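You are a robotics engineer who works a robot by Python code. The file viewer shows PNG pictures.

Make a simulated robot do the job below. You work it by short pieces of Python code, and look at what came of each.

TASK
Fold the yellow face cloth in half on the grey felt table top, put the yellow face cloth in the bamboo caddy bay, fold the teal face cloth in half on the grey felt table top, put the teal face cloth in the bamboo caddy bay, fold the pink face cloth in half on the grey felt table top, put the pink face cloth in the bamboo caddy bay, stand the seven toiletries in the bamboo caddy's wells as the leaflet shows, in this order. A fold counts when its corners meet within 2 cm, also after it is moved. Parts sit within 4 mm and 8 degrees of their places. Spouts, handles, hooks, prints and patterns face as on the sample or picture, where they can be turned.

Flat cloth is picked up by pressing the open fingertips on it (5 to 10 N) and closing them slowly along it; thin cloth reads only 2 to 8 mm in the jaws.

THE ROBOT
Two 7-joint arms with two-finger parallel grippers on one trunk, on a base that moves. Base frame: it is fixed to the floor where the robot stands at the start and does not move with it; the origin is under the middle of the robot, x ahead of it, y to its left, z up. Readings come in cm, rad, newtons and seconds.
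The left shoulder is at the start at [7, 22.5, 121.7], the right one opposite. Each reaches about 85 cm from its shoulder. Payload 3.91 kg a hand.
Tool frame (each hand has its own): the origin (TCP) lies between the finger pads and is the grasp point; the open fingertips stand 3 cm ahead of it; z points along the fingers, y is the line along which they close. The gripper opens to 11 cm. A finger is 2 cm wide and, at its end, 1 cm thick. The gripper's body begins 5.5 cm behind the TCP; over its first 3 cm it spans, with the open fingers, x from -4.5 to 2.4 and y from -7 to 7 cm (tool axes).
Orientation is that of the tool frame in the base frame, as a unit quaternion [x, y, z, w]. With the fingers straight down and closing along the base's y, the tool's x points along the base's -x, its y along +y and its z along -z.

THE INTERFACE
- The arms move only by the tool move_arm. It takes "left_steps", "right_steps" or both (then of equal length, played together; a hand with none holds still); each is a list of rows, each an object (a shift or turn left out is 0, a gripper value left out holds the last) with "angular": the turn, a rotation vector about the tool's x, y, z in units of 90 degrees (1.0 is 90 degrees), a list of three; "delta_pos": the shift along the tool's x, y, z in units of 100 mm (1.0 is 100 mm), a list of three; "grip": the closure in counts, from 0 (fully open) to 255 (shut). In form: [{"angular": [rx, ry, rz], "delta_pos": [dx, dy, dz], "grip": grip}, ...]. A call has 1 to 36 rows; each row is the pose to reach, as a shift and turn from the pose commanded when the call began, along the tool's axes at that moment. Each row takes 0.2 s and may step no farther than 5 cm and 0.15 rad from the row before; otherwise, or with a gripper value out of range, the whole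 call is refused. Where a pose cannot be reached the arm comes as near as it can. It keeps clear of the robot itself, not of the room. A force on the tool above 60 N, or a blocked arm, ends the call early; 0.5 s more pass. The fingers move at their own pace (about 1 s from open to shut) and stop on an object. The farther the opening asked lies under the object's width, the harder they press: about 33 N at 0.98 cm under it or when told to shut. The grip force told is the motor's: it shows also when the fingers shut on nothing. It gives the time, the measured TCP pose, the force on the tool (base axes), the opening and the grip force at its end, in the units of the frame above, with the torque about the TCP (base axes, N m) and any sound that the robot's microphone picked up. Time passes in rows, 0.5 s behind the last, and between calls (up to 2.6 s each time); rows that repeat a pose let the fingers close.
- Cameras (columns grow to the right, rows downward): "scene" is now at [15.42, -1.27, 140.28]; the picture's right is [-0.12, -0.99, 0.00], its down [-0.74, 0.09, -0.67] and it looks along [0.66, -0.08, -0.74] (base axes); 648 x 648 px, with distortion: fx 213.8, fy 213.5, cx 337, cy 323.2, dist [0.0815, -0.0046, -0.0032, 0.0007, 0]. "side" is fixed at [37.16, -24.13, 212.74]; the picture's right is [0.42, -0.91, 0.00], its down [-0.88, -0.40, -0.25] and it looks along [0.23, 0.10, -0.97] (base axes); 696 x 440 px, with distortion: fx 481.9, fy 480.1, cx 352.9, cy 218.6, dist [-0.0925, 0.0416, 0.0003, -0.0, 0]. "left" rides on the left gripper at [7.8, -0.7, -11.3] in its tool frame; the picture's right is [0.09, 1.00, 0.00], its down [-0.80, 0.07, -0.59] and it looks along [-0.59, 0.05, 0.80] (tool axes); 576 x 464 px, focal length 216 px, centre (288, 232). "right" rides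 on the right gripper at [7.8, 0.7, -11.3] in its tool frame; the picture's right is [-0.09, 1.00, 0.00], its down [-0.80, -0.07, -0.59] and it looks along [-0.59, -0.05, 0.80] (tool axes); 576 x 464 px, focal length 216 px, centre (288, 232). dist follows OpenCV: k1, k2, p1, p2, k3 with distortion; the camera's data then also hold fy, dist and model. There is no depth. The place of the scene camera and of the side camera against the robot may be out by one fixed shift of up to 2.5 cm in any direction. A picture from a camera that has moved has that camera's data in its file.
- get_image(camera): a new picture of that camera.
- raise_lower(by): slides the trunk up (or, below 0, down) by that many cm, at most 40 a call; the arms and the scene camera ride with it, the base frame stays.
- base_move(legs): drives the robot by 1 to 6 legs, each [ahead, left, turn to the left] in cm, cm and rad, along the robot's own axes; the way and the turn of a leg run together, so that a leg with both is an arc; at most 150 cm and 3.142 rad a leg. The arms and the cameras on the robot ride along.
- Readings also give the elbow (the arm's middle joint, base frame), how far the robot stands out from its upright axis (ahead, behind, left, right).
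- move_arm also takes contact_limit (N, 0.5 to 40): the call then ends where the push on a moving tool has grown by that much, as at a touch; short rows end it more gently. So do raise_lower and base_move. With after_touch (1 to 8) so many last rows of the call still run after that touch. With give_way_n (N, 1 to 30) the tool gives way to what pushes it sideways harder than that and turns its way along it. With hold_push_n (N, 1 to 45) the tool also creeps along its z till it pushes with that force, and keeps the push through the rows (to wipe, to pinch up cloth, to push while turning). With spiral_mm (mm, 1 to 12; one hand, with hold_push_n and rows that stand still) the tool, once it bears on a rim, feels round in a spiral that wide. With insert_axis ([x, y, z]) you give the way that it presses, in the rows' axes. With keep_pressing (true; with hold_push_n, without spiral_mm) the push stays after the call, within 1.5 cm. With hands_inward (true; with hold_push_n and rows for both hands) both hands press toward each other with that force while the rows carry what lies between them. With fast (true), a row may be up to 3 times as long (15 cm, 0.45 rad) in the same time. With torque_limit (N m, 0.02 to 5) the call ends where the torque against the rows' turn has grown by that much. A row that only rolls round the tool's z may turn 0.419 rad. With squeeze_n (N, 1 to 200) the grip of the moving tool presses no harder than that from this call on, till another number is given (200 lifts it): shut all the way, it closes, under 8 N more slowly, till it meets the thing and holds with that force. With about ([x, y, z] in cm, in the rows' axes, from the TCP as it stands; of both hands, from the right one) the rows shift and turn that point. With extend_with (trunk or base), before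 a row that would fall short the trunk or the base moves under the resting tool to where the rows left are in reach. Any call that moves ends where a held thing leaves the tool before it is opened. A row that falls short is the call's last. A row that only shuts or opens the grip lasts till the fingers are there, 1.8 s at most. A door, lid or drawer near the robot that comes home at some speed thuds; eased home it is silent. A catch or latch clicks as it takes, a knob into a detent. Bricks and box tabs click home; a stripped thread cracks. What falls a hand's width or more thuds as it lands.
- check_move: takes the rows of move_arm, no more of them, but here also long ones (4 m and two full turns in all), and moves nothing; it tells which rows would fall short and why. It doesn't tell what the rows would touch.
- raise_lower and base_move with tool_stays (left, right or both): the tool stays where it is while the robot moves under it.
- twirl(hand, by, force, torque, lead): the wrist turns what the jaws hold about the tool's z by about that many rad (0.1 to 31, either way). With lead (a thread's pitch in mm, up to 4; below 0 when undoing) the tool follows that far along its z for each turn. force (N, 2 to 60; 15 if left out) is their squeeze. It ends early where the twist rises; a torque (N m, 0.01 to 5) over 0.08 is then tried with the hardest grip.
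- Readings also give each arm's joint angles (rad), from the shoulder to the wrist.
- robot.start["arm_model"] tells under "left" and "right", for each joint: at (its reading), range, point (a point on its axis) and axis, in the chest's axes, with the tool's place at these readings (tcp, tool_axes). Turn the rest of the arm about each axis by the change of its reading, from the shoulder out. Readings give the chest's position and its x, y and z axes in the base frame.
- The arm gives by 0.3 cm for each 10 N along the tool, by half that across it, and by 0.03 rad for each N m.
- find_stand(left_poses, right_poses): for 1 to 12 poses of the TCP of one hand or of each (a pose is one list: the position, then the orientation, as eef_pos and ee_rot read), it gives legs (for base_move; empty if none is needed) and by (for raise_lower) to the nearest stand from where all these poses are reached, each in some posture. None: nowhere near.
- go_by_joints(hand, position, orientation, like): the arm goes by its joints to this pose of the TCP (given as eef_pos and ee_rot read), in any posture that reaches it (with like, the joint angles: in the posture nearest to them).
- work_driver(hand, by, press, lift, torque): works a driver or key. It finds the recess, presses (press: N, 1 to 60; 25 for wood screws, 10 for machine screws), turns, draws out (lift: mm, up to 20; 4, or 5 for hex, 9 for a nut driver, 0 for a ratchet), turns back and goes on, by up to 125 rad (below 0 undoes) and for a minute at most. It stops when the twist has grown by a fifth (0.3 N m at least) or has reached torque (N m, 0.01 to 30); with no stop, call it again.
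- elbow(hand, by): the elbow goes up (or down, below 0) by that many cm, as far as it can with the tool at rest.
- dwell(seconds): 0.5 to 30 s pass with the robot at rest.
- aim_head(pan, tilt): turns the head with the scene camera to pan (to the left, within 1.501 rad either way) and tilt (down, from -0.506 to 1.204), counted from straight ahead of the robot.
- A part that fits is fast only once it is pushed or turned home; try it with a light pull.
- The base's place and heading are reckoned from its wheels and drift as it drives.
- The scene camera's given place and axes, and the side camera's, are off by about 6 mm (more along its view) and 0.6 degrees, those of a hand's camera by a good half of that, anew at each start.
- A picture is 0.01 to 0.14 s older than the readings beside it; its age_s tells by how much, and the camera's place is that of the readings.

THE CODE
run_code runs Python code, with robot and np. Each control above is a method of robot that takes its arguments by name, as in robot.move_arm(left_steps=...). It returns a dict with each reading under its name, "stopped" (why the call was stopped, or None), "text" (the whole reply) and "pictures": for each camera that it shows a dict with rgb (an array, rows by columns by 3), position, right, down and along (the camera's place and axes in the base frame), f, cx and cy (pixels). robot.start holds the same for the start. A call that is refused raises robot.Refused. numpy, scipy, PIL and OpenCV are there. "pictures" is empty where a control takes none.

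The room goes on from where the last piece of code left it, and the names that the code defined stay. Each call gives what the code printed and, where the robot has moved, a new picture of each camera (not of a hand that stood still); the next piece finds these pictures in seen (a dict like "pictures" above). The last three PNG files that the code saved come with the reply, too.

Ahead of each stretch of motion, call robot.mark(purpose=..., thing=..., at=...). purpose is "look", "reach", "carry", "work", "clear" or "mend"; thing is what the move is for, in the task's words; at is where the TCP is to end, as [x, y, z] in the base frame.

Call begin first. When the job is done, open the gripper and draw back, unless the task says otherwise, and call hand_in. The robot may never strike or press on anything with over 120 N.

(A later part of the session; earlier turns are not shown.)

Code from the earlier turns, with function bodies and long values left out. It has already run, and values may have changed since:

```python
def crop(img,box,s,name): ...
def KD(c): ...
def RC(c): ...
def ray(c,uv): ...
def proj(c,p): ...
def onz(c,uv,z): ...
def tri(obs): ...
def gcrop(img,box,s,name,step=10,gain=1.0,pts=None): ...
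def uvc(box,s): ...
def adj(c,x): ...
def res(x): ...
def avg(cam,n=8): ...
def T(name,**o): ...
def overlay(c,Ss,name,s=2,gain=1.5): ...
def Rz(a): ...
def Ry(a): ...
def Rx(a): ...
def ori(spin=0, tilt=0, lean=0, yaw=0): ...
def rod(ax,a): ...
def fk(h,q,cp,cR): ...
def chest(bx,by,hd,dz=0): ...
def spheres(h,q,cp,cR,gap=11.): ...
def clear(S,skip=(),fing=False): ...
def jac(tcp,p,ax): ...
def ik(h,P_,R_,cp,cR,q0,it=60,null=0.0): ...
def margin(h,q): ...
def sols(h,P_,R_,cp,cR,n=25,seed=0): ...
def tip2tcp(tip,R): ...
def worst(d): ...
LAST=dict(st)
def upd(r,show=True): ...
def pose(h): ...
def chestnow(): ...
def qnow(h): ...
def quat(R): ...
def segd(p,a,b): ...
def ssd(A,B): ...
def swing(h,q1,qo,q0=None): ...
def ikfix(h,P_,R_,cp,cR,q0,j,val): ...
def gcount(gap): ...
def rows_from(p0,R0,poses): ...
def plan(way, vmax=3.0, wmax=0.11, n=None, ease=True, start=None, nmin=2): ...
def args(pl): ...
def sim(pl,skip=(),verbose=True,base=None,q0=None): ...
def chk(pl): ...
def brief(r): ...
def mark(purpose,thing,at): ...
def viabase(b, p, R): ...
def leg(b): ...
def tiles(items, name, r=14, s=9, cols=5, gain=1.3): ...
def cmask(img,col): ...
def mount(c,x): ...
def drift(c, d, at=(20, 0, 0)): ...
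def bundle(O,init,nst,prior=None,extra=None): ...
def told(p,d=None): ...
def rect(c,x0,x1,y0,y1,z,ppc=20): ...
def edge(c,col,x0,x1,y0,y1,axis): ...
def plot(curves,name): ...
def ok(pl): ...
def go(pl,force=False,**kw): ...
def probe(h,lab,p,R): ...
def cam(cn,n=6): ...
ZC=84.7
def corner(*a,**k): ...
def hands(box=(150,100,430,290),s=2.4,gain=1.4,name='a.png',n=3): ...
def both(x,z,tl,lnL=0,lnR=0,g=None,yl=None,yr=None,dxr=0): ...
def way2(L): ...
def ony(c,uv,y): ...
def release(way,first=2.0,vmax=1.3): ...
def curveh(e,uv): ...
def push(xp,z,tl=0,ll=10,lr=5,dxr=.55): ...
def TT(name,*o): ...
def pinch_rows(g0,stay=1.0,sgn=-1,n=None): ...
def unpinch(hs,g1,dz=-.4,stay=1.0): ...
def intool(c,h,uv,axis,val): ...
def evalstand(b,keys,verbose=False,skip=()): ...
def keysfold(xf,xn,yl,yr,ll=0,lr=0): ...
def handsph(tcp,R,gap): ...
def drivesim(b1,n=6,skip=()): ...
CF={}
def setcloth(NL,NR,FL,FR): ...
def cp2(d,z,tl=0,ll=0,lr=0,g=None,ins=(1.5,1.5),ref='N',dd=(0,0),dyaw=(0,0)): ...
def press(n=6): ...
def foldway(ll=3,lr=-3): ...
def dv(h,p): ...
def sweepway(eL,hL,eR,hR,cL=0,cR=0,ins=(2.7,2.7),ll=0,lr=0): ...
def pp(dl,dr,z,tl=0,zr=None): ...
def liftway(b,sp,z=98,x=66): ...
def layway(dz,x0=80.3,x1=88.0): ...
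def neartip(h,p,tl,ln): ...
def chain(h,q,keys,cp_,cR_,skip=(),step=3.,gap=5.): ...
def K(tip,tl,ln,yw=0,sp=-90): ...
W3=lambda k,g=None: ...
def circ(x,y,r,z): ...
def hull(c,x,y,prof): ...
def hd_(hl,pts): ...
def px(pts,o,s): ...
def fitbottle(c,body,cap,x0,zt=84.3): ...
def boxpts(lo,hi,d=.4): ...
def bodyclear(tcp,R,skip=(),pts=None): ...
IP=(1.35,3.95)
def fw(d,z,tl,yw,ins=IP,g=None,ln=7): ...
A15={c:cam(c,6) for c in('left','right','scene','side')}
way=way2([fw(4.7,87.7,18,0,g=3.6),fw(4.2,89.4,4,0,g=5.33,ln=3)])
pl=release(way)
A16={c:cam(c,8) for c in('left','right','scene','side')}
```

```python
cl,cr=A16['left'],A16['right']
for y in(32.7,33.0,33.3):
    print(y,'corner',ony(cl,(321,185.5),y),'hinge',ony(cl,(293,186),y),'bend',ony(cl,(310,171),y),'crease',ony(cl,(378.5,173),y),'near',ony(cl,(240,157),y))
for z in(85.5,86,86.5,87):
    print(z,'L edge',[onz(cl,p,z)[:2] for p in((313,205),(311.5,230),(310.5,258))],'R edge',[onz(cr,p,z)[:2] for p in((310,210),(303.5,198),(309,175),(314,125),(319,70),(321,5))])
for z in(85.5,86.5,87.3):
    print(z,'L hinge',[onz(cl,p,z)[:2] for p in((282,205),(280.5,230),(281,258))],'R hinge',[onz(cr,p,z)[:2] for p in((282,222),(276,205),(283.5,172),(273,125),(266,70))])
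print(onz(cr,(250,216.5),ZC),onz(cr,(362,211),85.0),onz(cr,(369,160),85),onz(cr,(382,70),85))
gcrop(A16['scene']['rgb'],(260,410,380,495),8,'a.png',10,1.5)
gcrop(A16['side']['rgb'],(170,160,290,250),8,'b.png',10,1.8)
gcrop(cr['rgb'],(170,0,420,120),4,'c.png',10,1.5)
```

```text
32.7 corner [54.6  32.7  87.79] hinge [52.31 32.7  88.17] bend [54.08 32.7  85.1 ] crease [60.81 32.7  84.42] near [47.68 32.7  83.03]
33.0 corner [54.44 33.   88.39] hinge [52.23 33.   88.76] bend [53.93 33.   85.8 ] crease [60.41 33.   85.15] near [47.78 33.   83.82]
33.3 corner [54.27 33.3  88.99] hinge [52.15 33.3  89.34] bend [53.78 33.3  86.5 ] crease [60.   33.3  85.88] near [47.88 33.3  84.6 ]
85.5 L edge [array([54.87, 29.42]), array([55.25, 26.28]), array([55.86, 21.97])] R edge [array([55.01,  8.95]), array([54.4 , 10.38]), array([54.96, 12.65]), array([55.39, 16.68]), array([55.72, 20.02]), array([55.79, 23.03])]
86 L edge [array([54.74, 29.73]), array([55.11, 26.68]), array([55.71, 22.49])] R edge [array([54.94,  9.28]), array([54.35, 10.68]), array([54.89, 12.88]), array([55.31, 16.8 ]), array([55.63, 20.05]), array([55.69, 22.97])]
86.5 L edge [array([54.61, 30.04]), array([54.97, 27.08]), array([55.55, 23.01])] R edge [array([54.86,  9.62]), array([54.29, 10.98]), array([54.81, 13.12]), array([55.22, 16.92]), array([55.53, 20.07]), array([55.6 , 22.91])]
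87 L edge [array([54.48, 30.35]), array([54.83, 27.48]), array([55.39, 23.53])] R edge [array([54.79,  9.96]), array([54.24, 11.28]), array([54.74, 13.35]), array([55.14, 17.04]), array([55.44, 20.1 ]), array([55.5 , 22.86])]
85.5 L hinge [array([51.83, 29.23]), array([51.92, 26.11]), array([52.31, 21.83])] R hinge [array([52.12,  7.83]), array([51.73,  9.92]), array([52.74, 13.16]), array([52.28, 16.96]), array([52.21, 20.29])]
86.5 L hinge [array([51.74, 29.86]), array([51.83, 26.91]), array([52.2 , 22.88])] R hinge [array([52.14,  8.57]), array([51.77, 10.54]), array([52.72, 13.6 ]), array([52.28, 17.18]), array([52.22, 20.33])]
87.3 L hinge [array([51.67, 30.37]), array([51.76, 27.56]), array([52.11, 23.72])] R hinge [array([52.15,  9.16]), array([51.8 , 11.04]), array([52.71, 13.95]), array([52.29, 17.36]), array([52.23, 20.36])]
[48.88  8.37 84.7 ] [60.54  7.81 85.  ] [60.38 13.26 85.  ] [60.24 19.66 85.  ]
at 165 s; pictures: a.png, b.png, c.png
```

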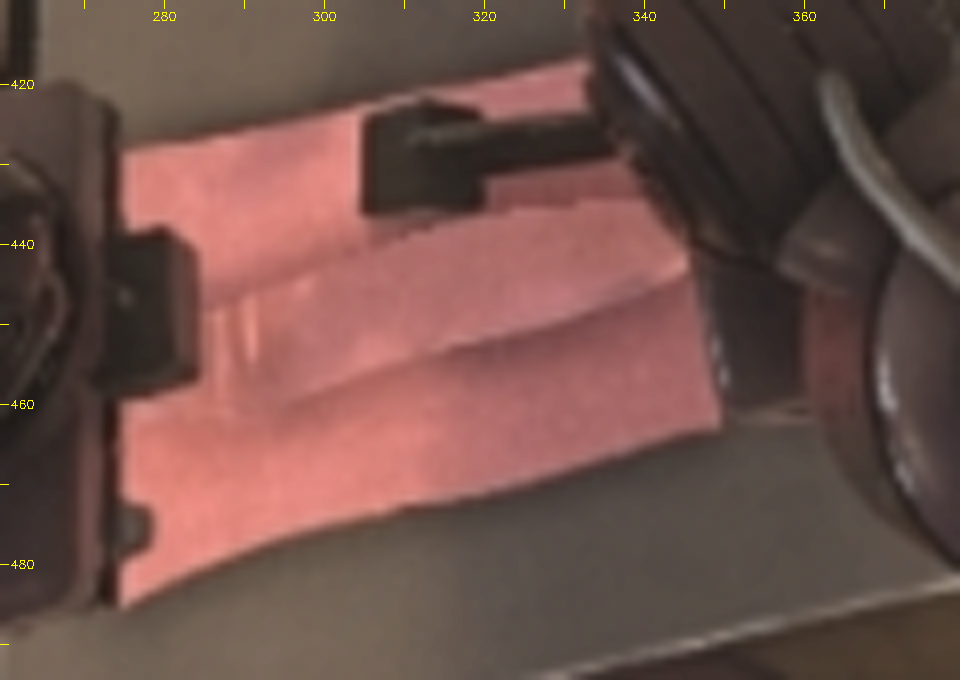

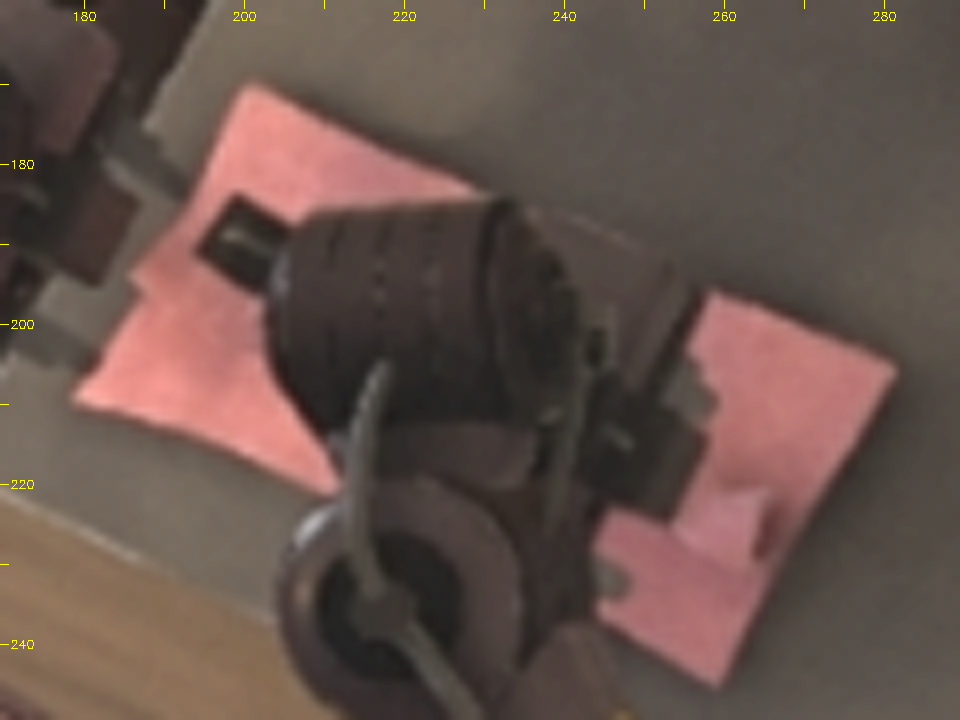

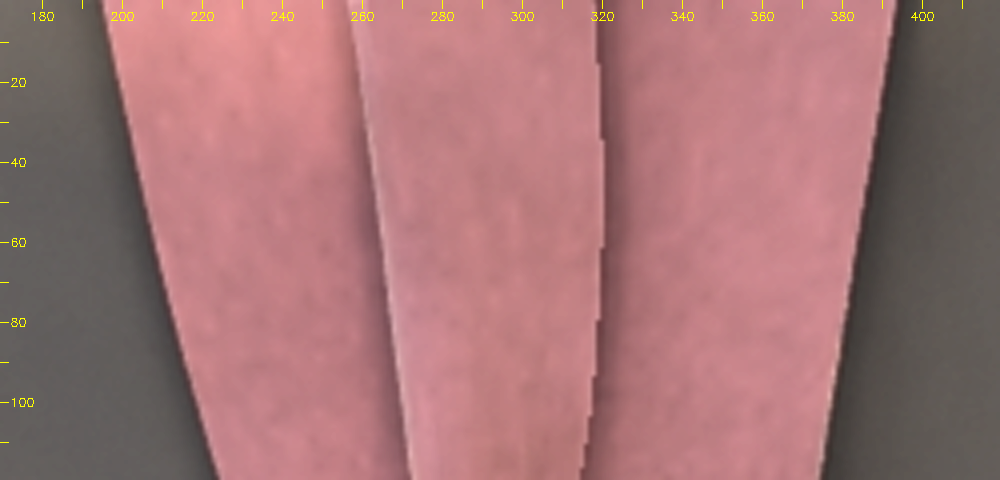

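```python
CF['N']={'left':np.array([47.78,33.3]),'right':np.array([48.2,8.22])}
hg=5.38/2; INS=(2.3,3.4); hL,hR=3.25,2.9
def pp(dl,dr,z,tl=0,zr=None,ln=2): return (cp2(dl-hg,z,tl,ln,ln,ins=INS)[0],cp2(dr-hg,z if zr is None else zr,tl,ln,ln,ins=INS)[1])
way=way2([pp(7.9,7.5,87.4,1),pp(7.8,7.4,85.6,0,85.42),pp(hL+2.7,hR+2.7,85.55,0,85.38),pp(hL+2.1,hR+2.1,86.15,0,86.1),pp(hL+1.2,hR+1.2,87,1),pp(hL,hR,87.4,3),pp(hL-1.6,hR-1.6,87.5,5)])
pl=plan(way,vmax=.8); sim(pl)
for p,R,_ in pl['right'][2]: print((p+3*R[:,2]+[hg,0,0]).round(2),end=' ')
print(ok(pl))
```

```text
left 17 rows; ik err 0.0 margin 0.16 q [-0.67  0.35 -0.34  2.36 -0.57 -1.52 -0.44] [('table', 9.5), ('purple', 15.1), ('pcap', 15.6), ('f:purple', 16.6)]
right 17 rows; ik err 0.0 margin 0.21 q [-0.22  0.57 -0.97  2.26  0.31 -1.65  2.25] [('table', 9.3), ('orange', 13.9), ('ocap', 14.0), ('f:orange', 15.1)]
arms apart 3.3
[55.22 12.07 89.19] [55.41 11.91 88.77] [55.6  11.74 88.16] [55.68 11.66 87.51] [55.65 11.65 86.65] [55.6  11.65 85.71] [55.51 11.65 85.41] [54.74 11.65 85.39] [53.84 11.64 85.38] [53.33 11.64 85.89] [52.82 11.63 86.51] [52.27 11.63 87.  ] [51.61 11.63 87.28] [50.9  11.62 87.42] [50.18 11.62 87.48] [49.7  11.61 87.5 ] [49.48 11.61 87.5 ] (True, 'every row is in reach')
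at 165 s; pictures: scene, side
```

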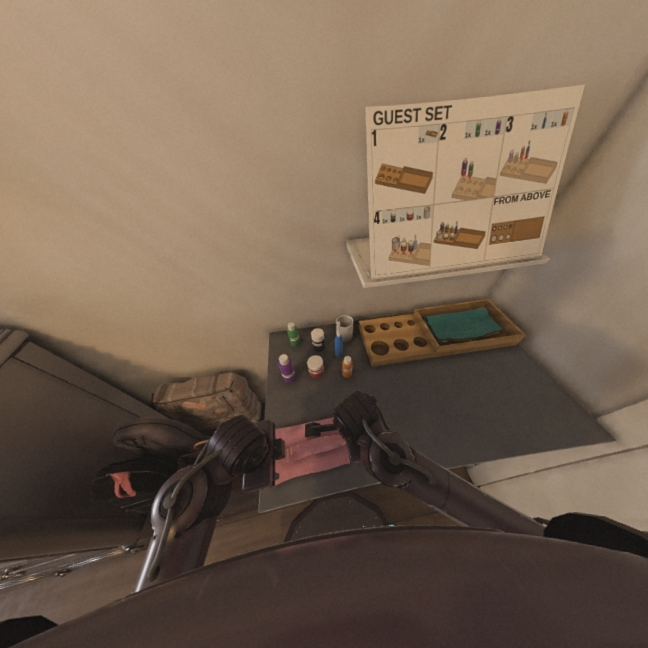

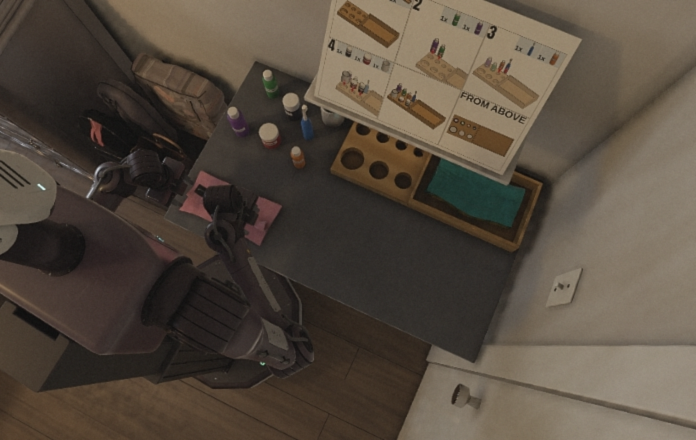

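```python
mark('work','pink face cloth',way['left'][-1][0])
r=go(pl)
A17={c:cam(c,8) for c in('left','right','scene','side')}
gcrop(A17['left']['rgb'],(220,140,430,270),5,'a.png',10,1.5)
gcrop(A17['right']['rgb'],(200,60,430,270),4.5,'b.png',10,1.5)
```

```text
t 168.6 stopped: None
  left tcp [46.45 31.07 90.4 ] tip [46.72 30.96 87.41] F [ 0.3  0.2 -1.4] gap 5.41 gf 0.0 q [-0.67  0.34 -0.32  2.35 -0.65 -1.51 -0.38] elb [17.1, 53.2, 109.9]
  right tcp [46.52 11.82 90.47] tip [46.78 11.71 87.48] F [-0.1  0.6 -0.2] gap 5.38 gf 0.0 q [-0.16  0.59 -1.05  2.26  0.45 -1.66  2.19] elb [25.2, -17.0, 107.7]
  > left joints allow a turn about the tool's z of: [2.967, -4.538]
  > right joints allow a turn about the tool's z of: [1.222, -2.443]
at 169 s; pictures: scene, right, left, side, a.png, b.png
```

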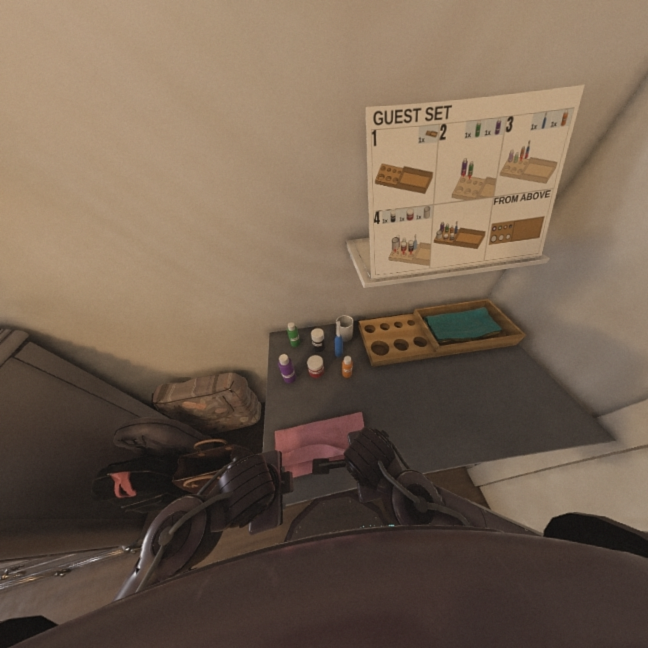

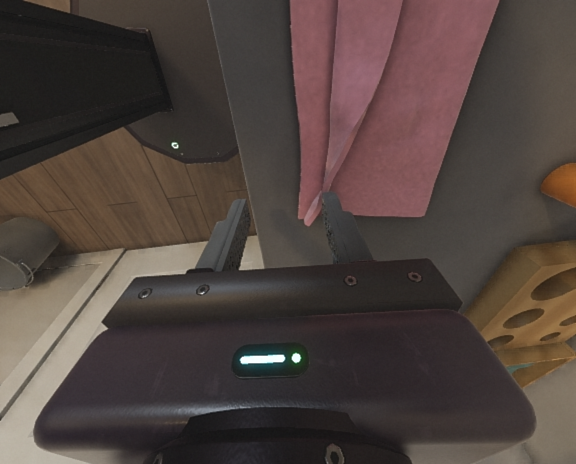

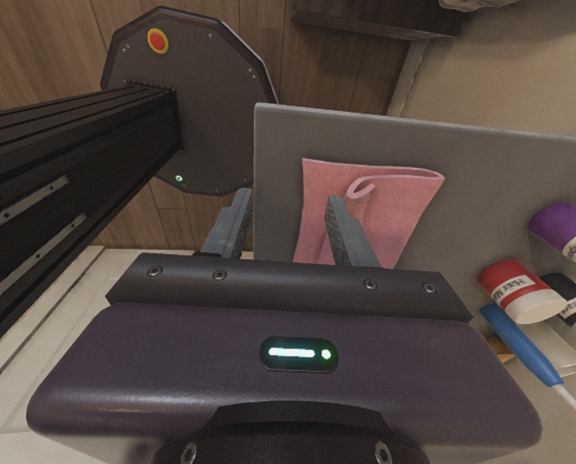

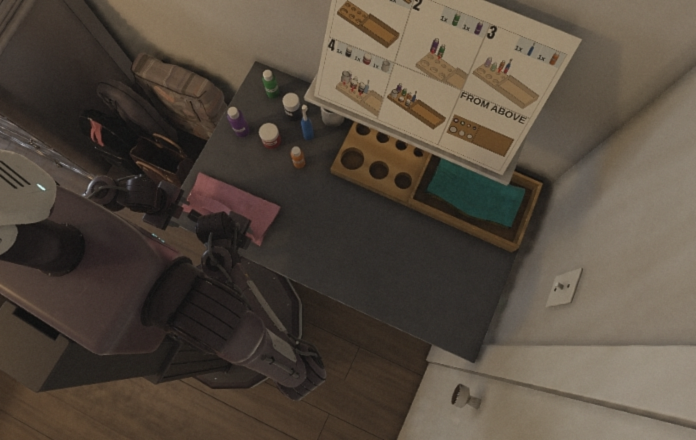

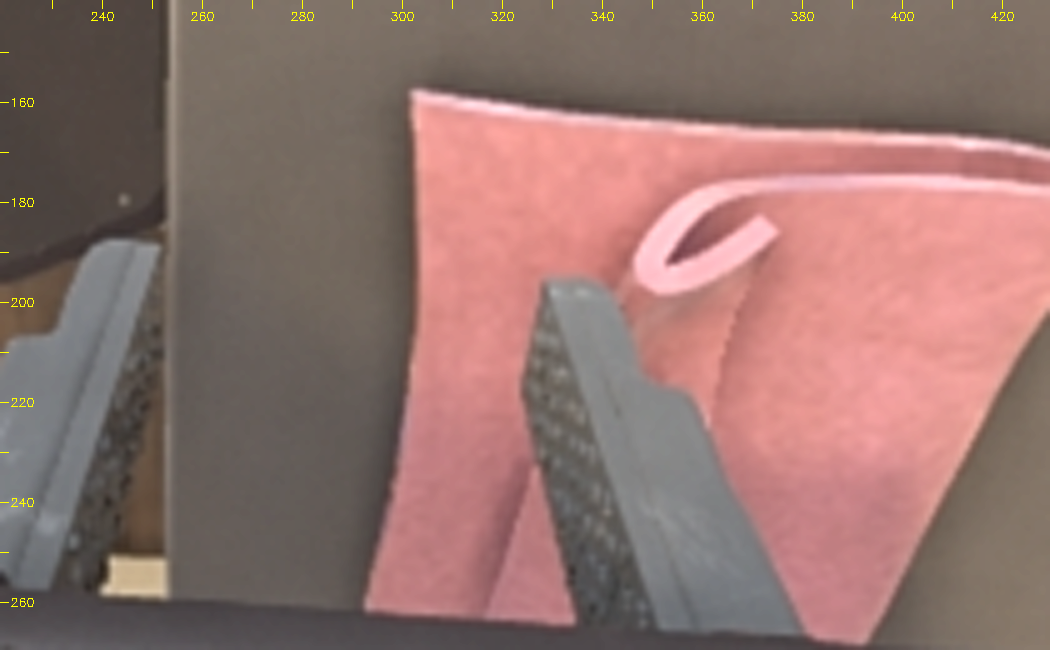

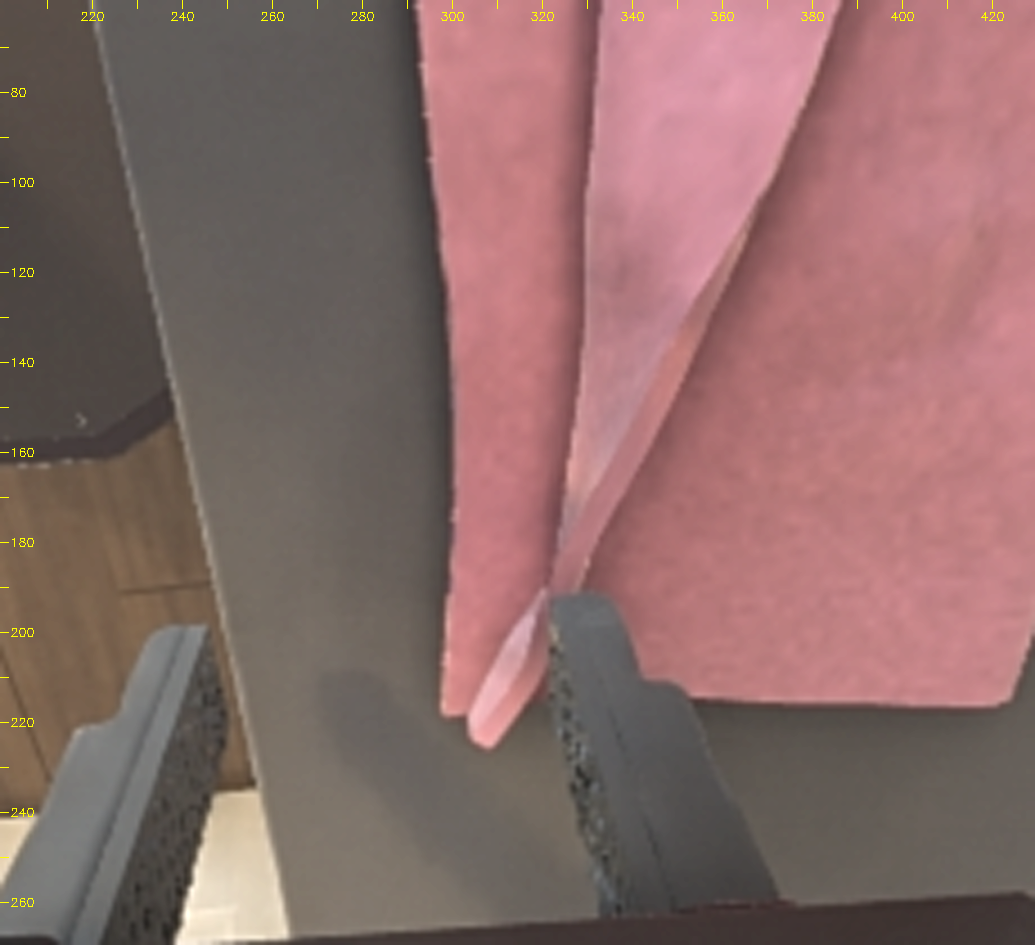

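```python
cl,cr=A17['left'],A17['right']
for y in(31.9,32.2,32.5,32.8):
    print(y,'edge',ony(cl,(373,184.5),y),'hinge',ony(cl,(349,194),y),'bend',ony(cl,(372,176.5),y),'top',ony(cl,(405,176),y),'crease',ony(cl,(444,177),y))
for z in(85.2,85.6,86):
    print(z,[onz(cl,p,z)[:2] for p in((373,186),(368,200),(362,224))],[onz(cr,p,z)[:2] for p in((385,62),(402,3),(333,62),(336,3))])
gcrop(A17['scene']['rgb'],(260,405,380,495),8,'a.png',10,1.5)
gcrop(A17['side']['rgb'],(170,160,290,250),8,'b.png',10,1.8)
print(onz(cl,(302.5,158.5),ZC),onz(cr,(297.5,218.5),ZC))
```

```text
31.9 edge [53.92 31.9  85.48] hinge [51.23 31.9  87.36] bend [54.5  31.9  83.84] top [58.03 31.9  83.24] crease [62.36 31.9  82.88]
32.2 edge [53.55 32.2  86.12] hinge [50.97 32.2  87.93] bend [54.1  32.2  84.55] top [57.49 32.2  83.98] crease [61.65 32.2  83.63]
32.5 edge [53.18 32.5  86.77] hinge [50.7 32.5 88.5] bend [53.71 32.5  85.26] top [56.95 32.5  84.72] crease [60.93 32.5  84.38]
32.8 edge [52.8  32.8  87.41] hinge [50.44 32.8  89.07] bend [53.31 32.8  85.97] top [56.41 32.8  85.45] crease [60.22 32.8  85.13]
85.2 [array([54.13, 31.63]), array([54.16, 30.26]), array([54.47, 27.58])] [array([54.05, 19.71]), array([54.5 , 22.21]), array([50.79, 19.98]), array([50.83, 22.46])]
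85.6 [array([53.9 , 31.82]), array([53.93, 30.48]), array([54.23, 27.87])] [array([53.86, 19.72]), array([54.3 , 22.16]), array([50.68, 19.98]), array([50.73, 22.41])]
86 [array([53.67, 32.01]), array([53.69, 30.7 ]), array([53.99, 28.16])] [array([53.68, 19.73]), array([54.11, 22.11]), array([50.58, 19.99]), array([50.63, 22.35])]
[47.81 33.39 84.7 ] [48.02  8.48 84.7 ]
at 169 s; pictures: a.png, b.png
```

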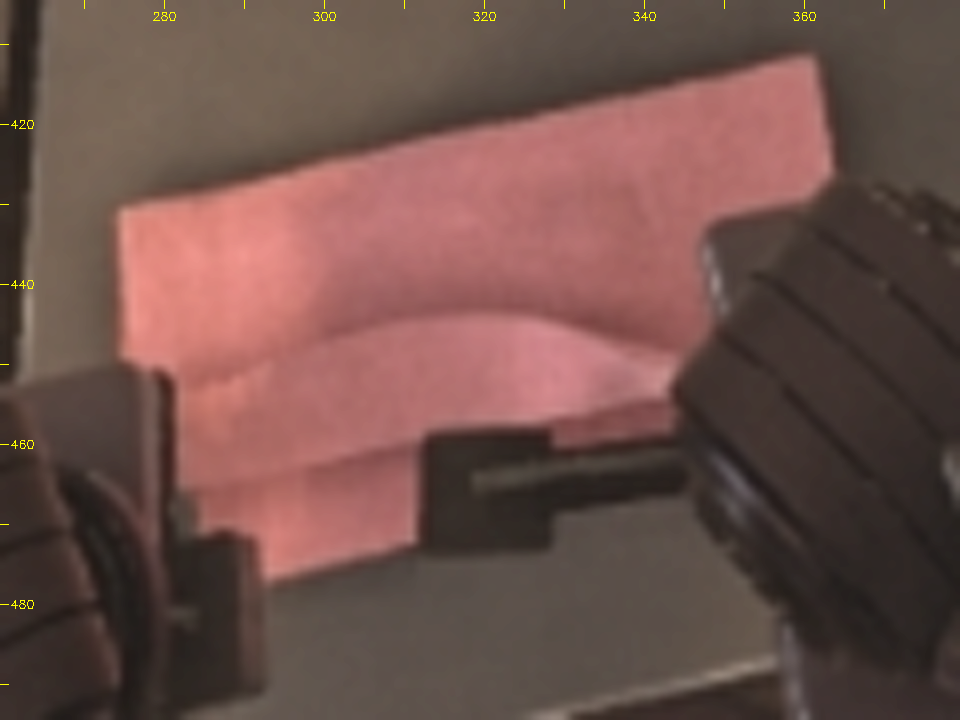

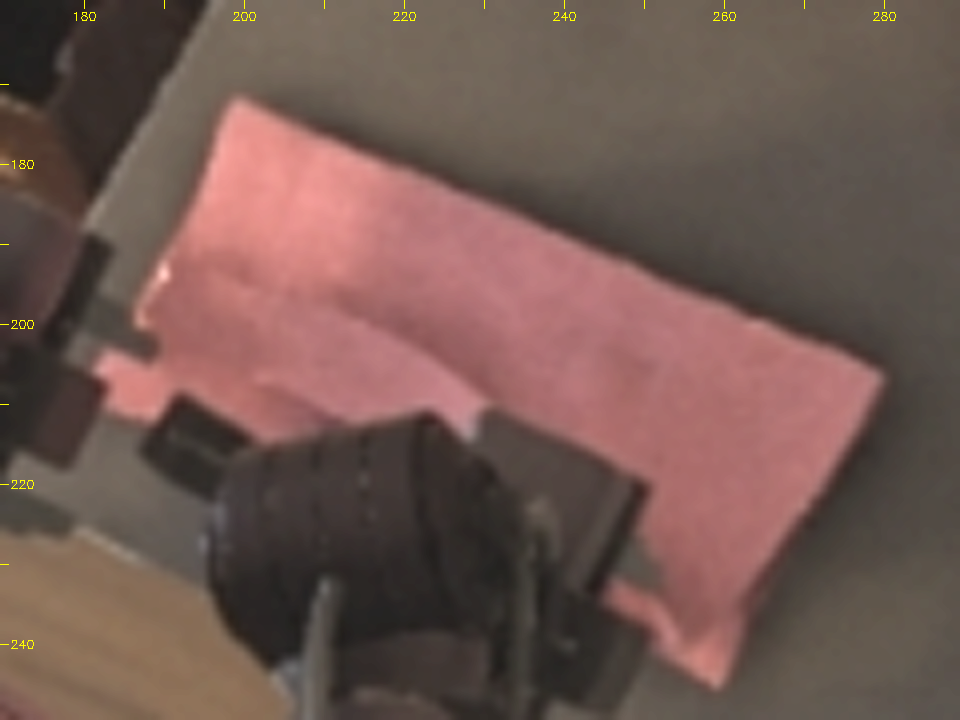

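```python
pR,RR_=pose('right'); hgl=LAST['left_finger_gap']/2
def fL(x,y,z,tl,ln): R=ori(-90,tl,ln,.4); return (np.array([x,y,z])-R@np.array([0,hgl*np.sign(R[0,1]),3]),R,None)
def fR(x,z,tl): R=ori(-90,tl,2,.4); return (np.array([x,11.71,z])-R@np.array([0,hgl*np.sign(R[0,1]),3]),R,None)
hold=(pR,RR_,None)
way={'left':[fL(49.8,30.7,89.2,4,5),fL(53.5,29.4,89.3,1,10),fL(55.2,29,87.6,0,11),fL(55.1,29,85.4,0,11),fL(53.3,29,85.35,0,11),fL(52.6,29,86.0,0,11),fL(51.8,29,86.6,0,11),fL(50.9,29,86.85,0,11),fL(49.8,29,86.7,1,11),fL(48.8,29,86.2,2,11)],
     'right':[hold]*8+[fR(49.1,87.0,4),fR(48.5,86.3,3)]}
pl=plan(way,vmax=.9); sim(pl)
for h in pl:
    for p,R,_ in pl[h][2]: print((p+R@np.array([0,hgl*np.sign(R[0,1]),3])).round(1),end=' ')
    print()
print(ok(pl))
```

```text
left 22 rows; ik err 0.01 margin 0.13 q [-0.81  0.13 -0.4   2.32  0.25 -1.41 -1.38] [('table', 8.9), ('purple', 15.6), ('pcap', 16.0), ('f:purple', 17.0)]
right 22 rows; ik err 0.0 margin 0.26 q [-0.18  0.57 -1.06  2.22  0.53 -1.65  2.11] [('table', 10.0), ('orange', 21.1), ('ocap', 21.2), ('f:orange', 21.6)]
arms apart 3.3
[49.4 30.9 88. ] [49.6 30.8 88.8] [49.9 30.7 89.2] [50.4 30.4 89.3] [51.3 30.1 89.3] [52.3 29.8 89.3] [53.2 29.5 89.3] [53.9 29.3 89.2] [54.7 29.1 88.6] [55.2 29.  87.8] [55.2 29.  86.9] [55.2 29.  85.8] [55.1 29.  85.4] [54.2 29.  85.4] [53.2 29.  85.4] [52.6 29.  86. ] [51.9 29.  86.5] [51.1 29.  86.8] [50.3 29.  86.8] [49.5 29.  86.6] [49.  29.  86.3] [48.8 29.  86.2] 
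[49.5 11.7 87.7] [49.5 11.7 87.7] [49.5 11.7 87.7] [49.5 11.7 87.7] [49.5 11.7 87.7] [49.5 11.7 87.7] [49.5 11.7 87.7] [49.5 11.7 87.7] [49.5 11.7 87.7] [49.5 11.7 87.7] [49.5 11.7 87.7] [49.5 11.7 87.7] [49.5 11.7 87.7] [49.5 11.7 87.7] [49.5 11.7 87.7] [49.5 11.7 87.7] [49.5 11.7 87.7] [49.5 11.7 87.7] [49.3 11.7 87.4] [48.9 11.7 86.8] [48.7 11.7 86.5] [48.5 11.7 86.3] 
(True, 'every row is in reach')
at 169 s; pictures: scene, side
```

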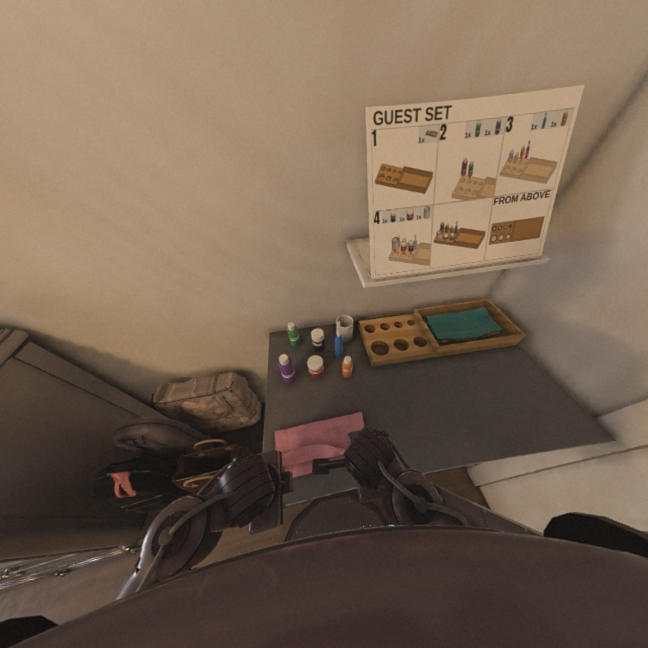

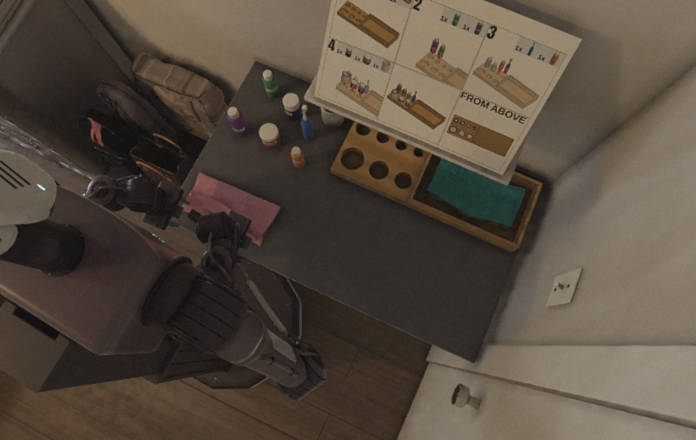

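```python
w1={'left':way['left'][:4]+[fL(54.9,29,85.33,0,11),fL(53.4,29,85.33,0,11)]}
pl=plan(w1,vmax=1.1); sim(pl)
mark('mend','pink face cloth',w1['left'][-1][0])
r=go(pl)
cl=cam('left',8); cr=cam('right',6)
gcrop(cl['rgb'],(220,110,430,270),5,'a.png',10,1.5)
gcrop(cr['rgb'],(200,0,500,270),3.4,'b.png',10,1.5)
```

```text
left 13 rows; ik err 0.01 margin 0.13 q [-0.66 -0.04 -0.26  2.21  0.03 -1.53 -1.35] [('table', 8.9), ('purple', 15.6), ('pcap', 16.0), ('f:purple', 17.0)]
arms apart 3.2
t 172.7 stopped: None
  left tcp [50.77 29.58 88.26] tip [50.79 29.02 85.31] F [ 0.5 -0.9  0.4] gap 5.41 gf 0.1 q [-0.66 -0.09 -0.17  2.21 -0.27 -1.53 -1.15] elb [15.6, 40.9, 108.7]
  right tcp [46.52 11.8  90.46] tip [46.78 11.69 87.47] F [-0.2  1.5 -0.2] gap 5.38 gf 0.0 q [-0.16  0.59 -1.05  2.26  0.45 -1.66  2.19] elb [25.2, -17.0, 107.7]
  > left joints allow a turn about the tool's z of: [0.524, -5.236]
at 173 s; pictures: scene, left, side, a.png, b.png
```

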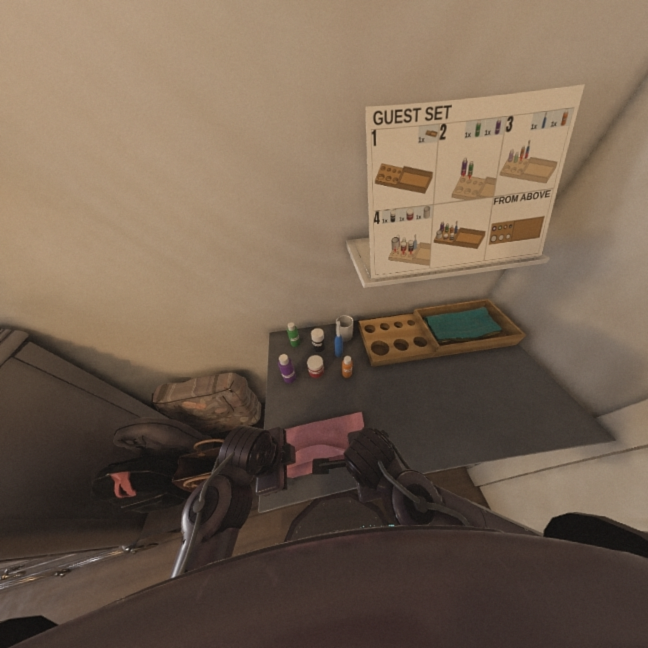

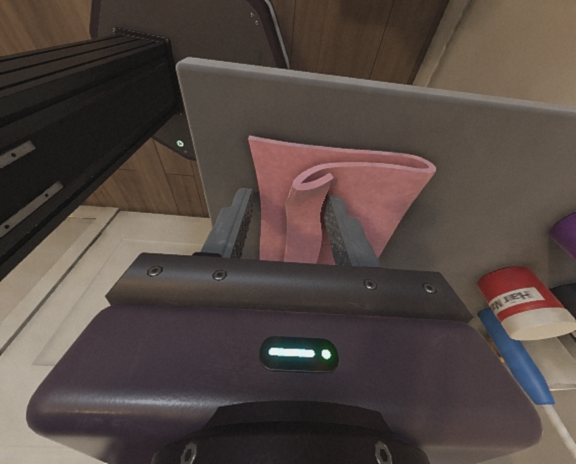

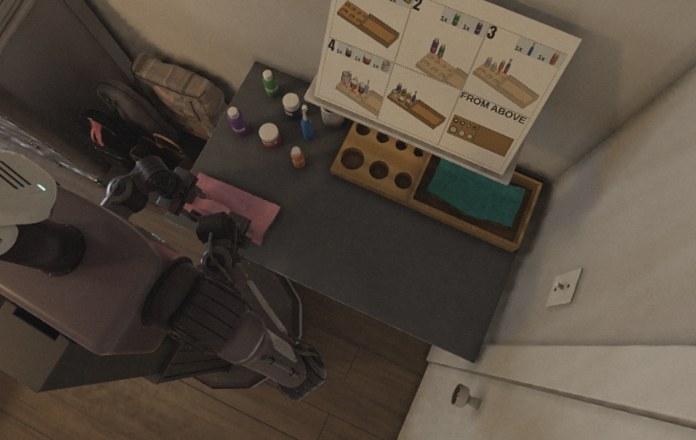

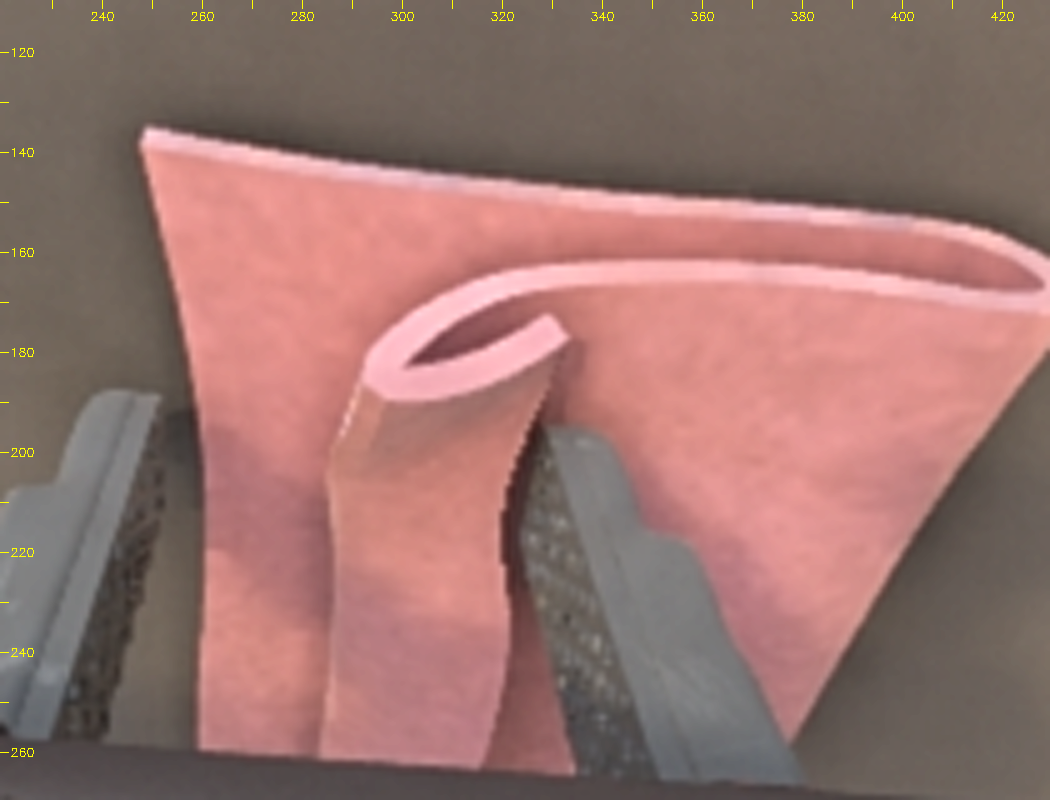

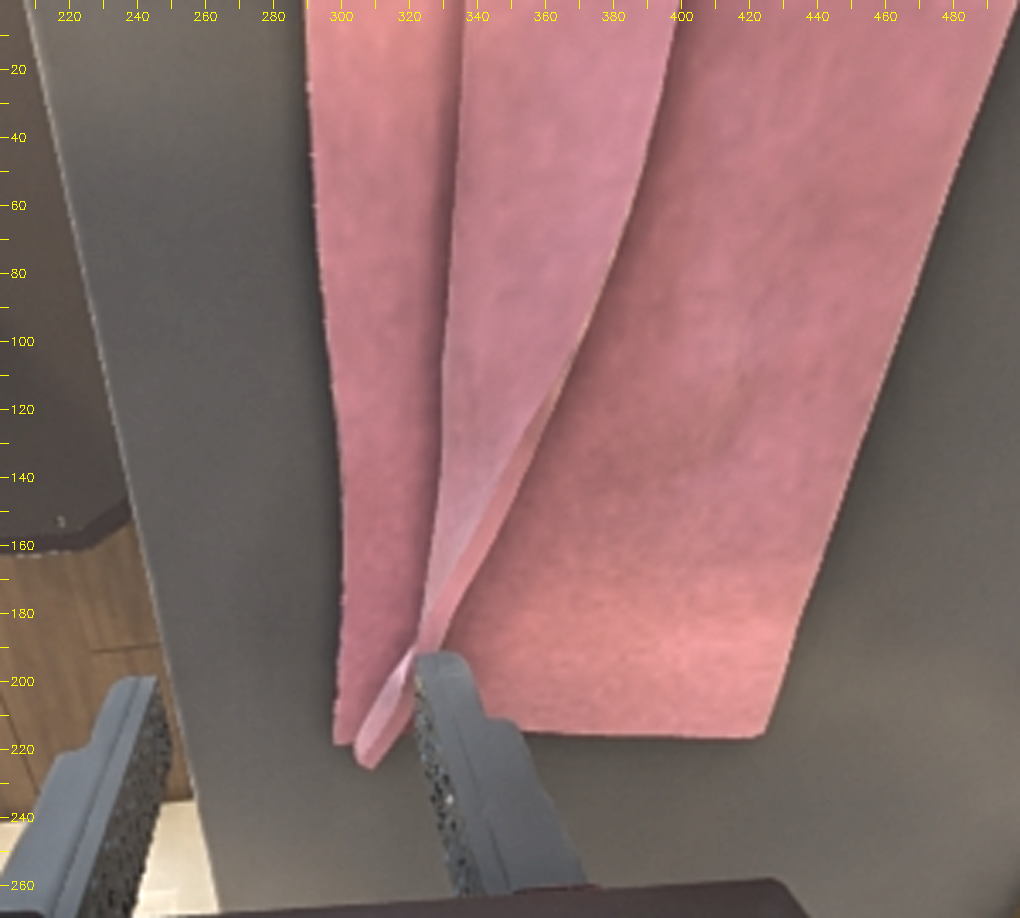

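```python
pR,RR_=pose('right'); hold=(pR,RR_,None)
way={'left':[fL(52.9,29,85.8,0,11),fL(52.1,29,86.55,0,11),fL(50.9,29,86.9,0,11),fL(49.7,29,86.75,1,11),fL(48.6,29,86.2,2,11)],
     'right':[hold]*3+[fR(49.1,87.0,4),fR(48.4,86.3,3)]}
pl=plan(way,vmax=.7); sim(pl)
mark('work','pink face cloth',way['left'][-1][0])
r=go(pl)
cl=cam('left',8); cr=cam('right',6)
gcrop(cl['rgb'],(250,110,500,270),4.2,'a.png',10,1.5)
gcrop(cr['rgb'],(200,0,500,270),3.4,'b.png',10,1.5)
```

```text
left 11 rows; ik err 0.01 margin 0.18 q [-0.83  0.12 -0.33  2.33  0.01 -1.41 -1.2 ] [('table', 9.0), ('purple', 17.4), ('pcap', 17.9), ('f:purple', 18.9)]
right 11 rows; ik err 0.0 margin 0.26 q [-0.2   0.57 -1.05  2.23  0.49 -1.65  2.13] [('table', 10.0), ('orange', 21.1), ('ocap', 21.2), ('f:orange', 21.6)]
arms apart 3.3
t 175.3 stopped: None
  left tcp [45.71 29.54 89.06] tip [45.8  28.97 86.12] F [0.6 0.1 1.4] gap 5.41 gf 0.1 q [-0.83  0.09 -0.26  2.33 -0.25 -1.41 -1.01] elb [11.9, 46.3, 111.9]
  right tcp [45.52 11.75 89.13] tip [45.68 11.66 86.14] F [-0.2  1.2 -1.3] gap 5.38 gf 0.1 q [-0.22  0.56 -1.02  2.23  0.46 -1.64  2.14] elb [23.7, -16.4, 107.7]
  > left joints allow a turn about the tool's z of: [2.967, -5.411]
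  > right joints allow a turn about the tool's z of: [1.222, -6.109]
at 175 s; pictures: scene, right, left, side, a.png, b.png
```

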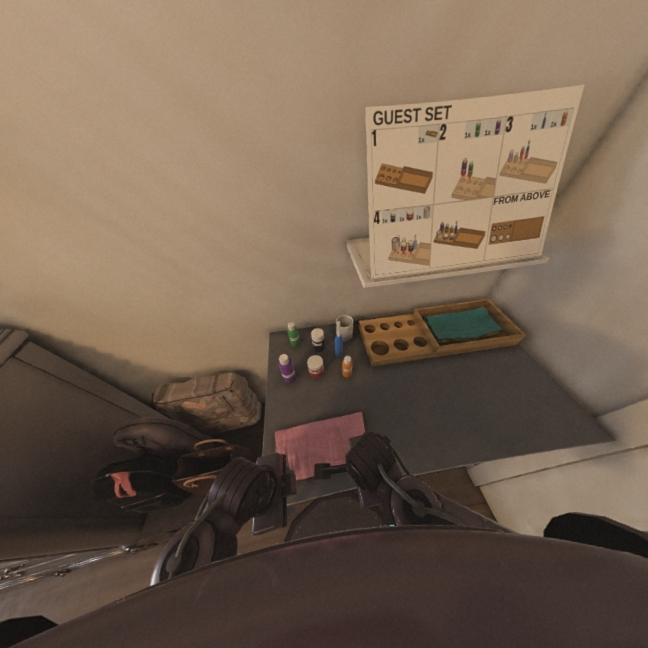

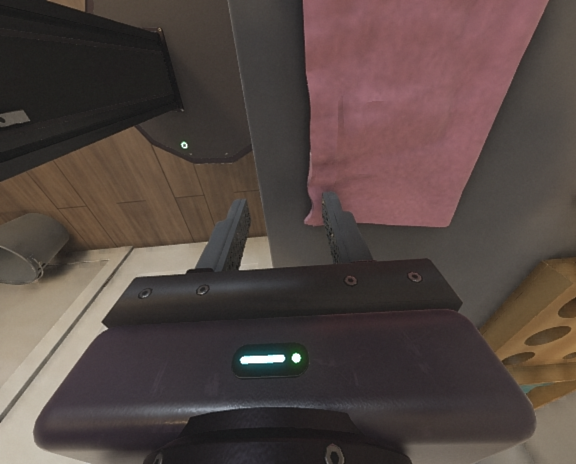

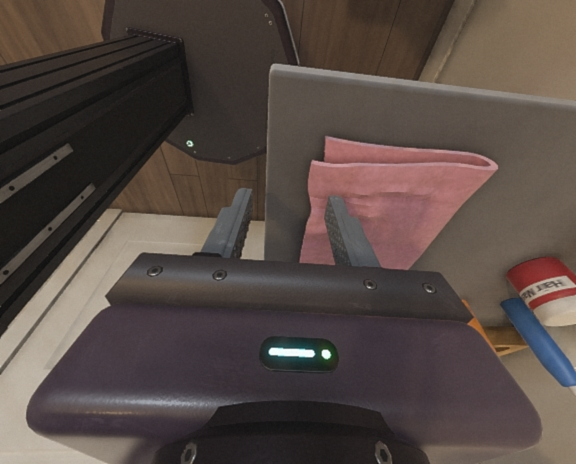

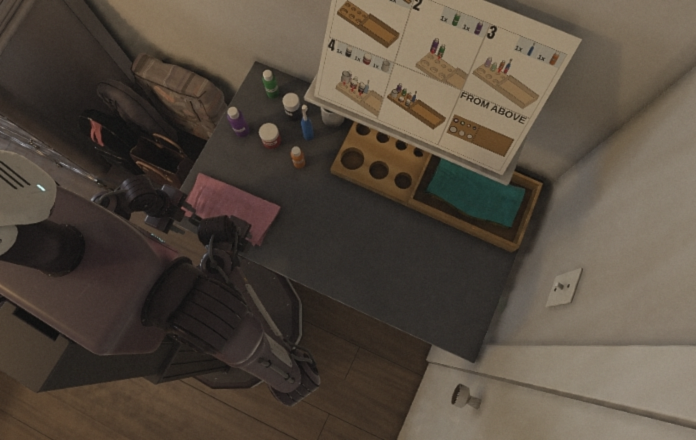

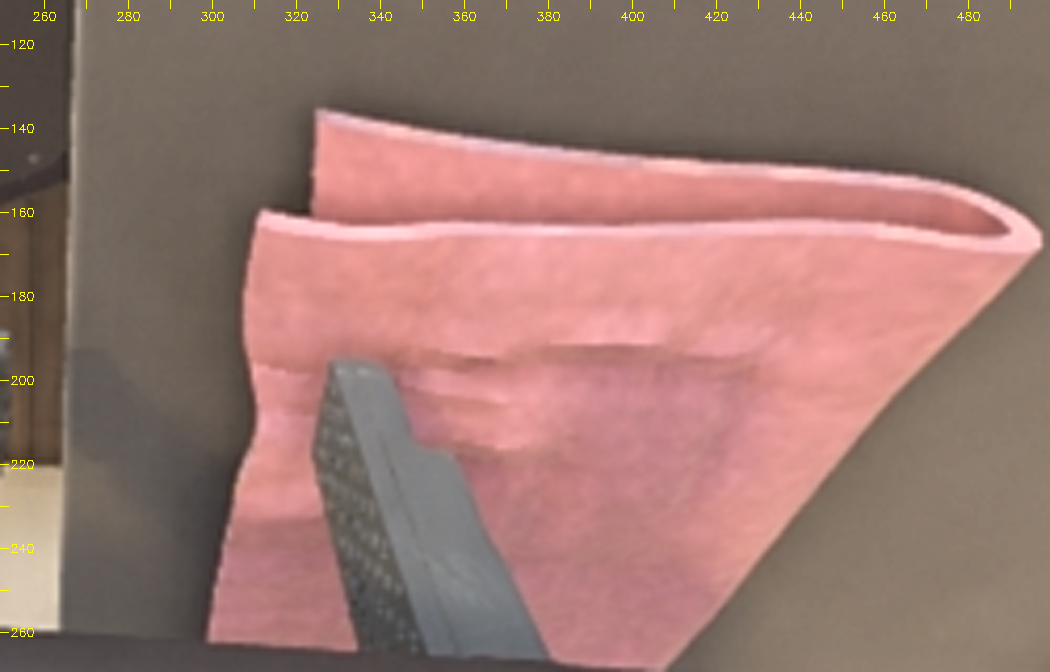

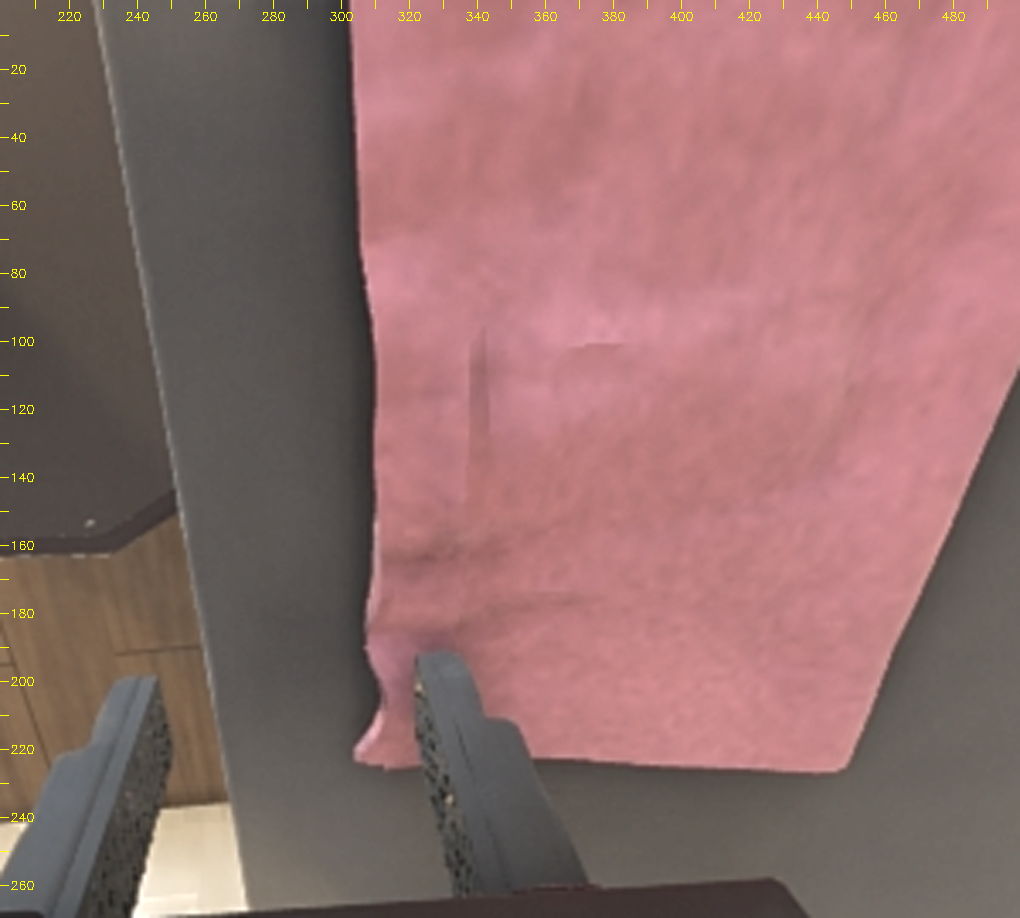

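```python
A18={c:cam(c,10) for c in('left','right','scene','side')}; cl,cr=A18['left'],A18['right']
lo=onz(cl,(325,137.5),ZC); print('lower L',lo)
for z in(85,85.5,86,86.5,87):
    t=onz(cl,(311.5,162),z); t2=onz(cr,(304.5,222),z); print(z,t,np.linalg.norm(t-lo).round(2),t2)
print('lower R',onz(cr,(312,225.5),ZC),'crease',onz(cl,(497,167),85),onz(cr,(448,225),85),onz(cr,(465,185),85))
gcrop(A18['side']['rgb'],(170,160,290,255),8,'b.png',10,1.8)
gcrop(cr['rgb'],(285,160,365,240),11,'a.png',10,1.6)
```

```text
lower L [47.79 33.42 84.7 ]
85 [47.16 31.78 85.  ] 1.78 [47.32  9.19 85.  ]
85.5 [47.06 32.06 85.5 ] 1.74 [47.27  9.55 85.5 ]
86 [46.97 32.34 86.  ] 1.88 [47.22  9.91 86.  ]
86.5 [46.88 32.61 86.5 ] 2.17 [47.18 10.27 86.5 ]
87 [46.79 32.89 87.  ] 2.56 [47.13 10.62 87.  ]
lower R [48.01  8.52 84.7 ] crease [60.48 32.57 85.  ] [60.51  7.29 85.  ] [60.38 11.3  85.  ]
at 175 s; pictures: b.png, a.png
```

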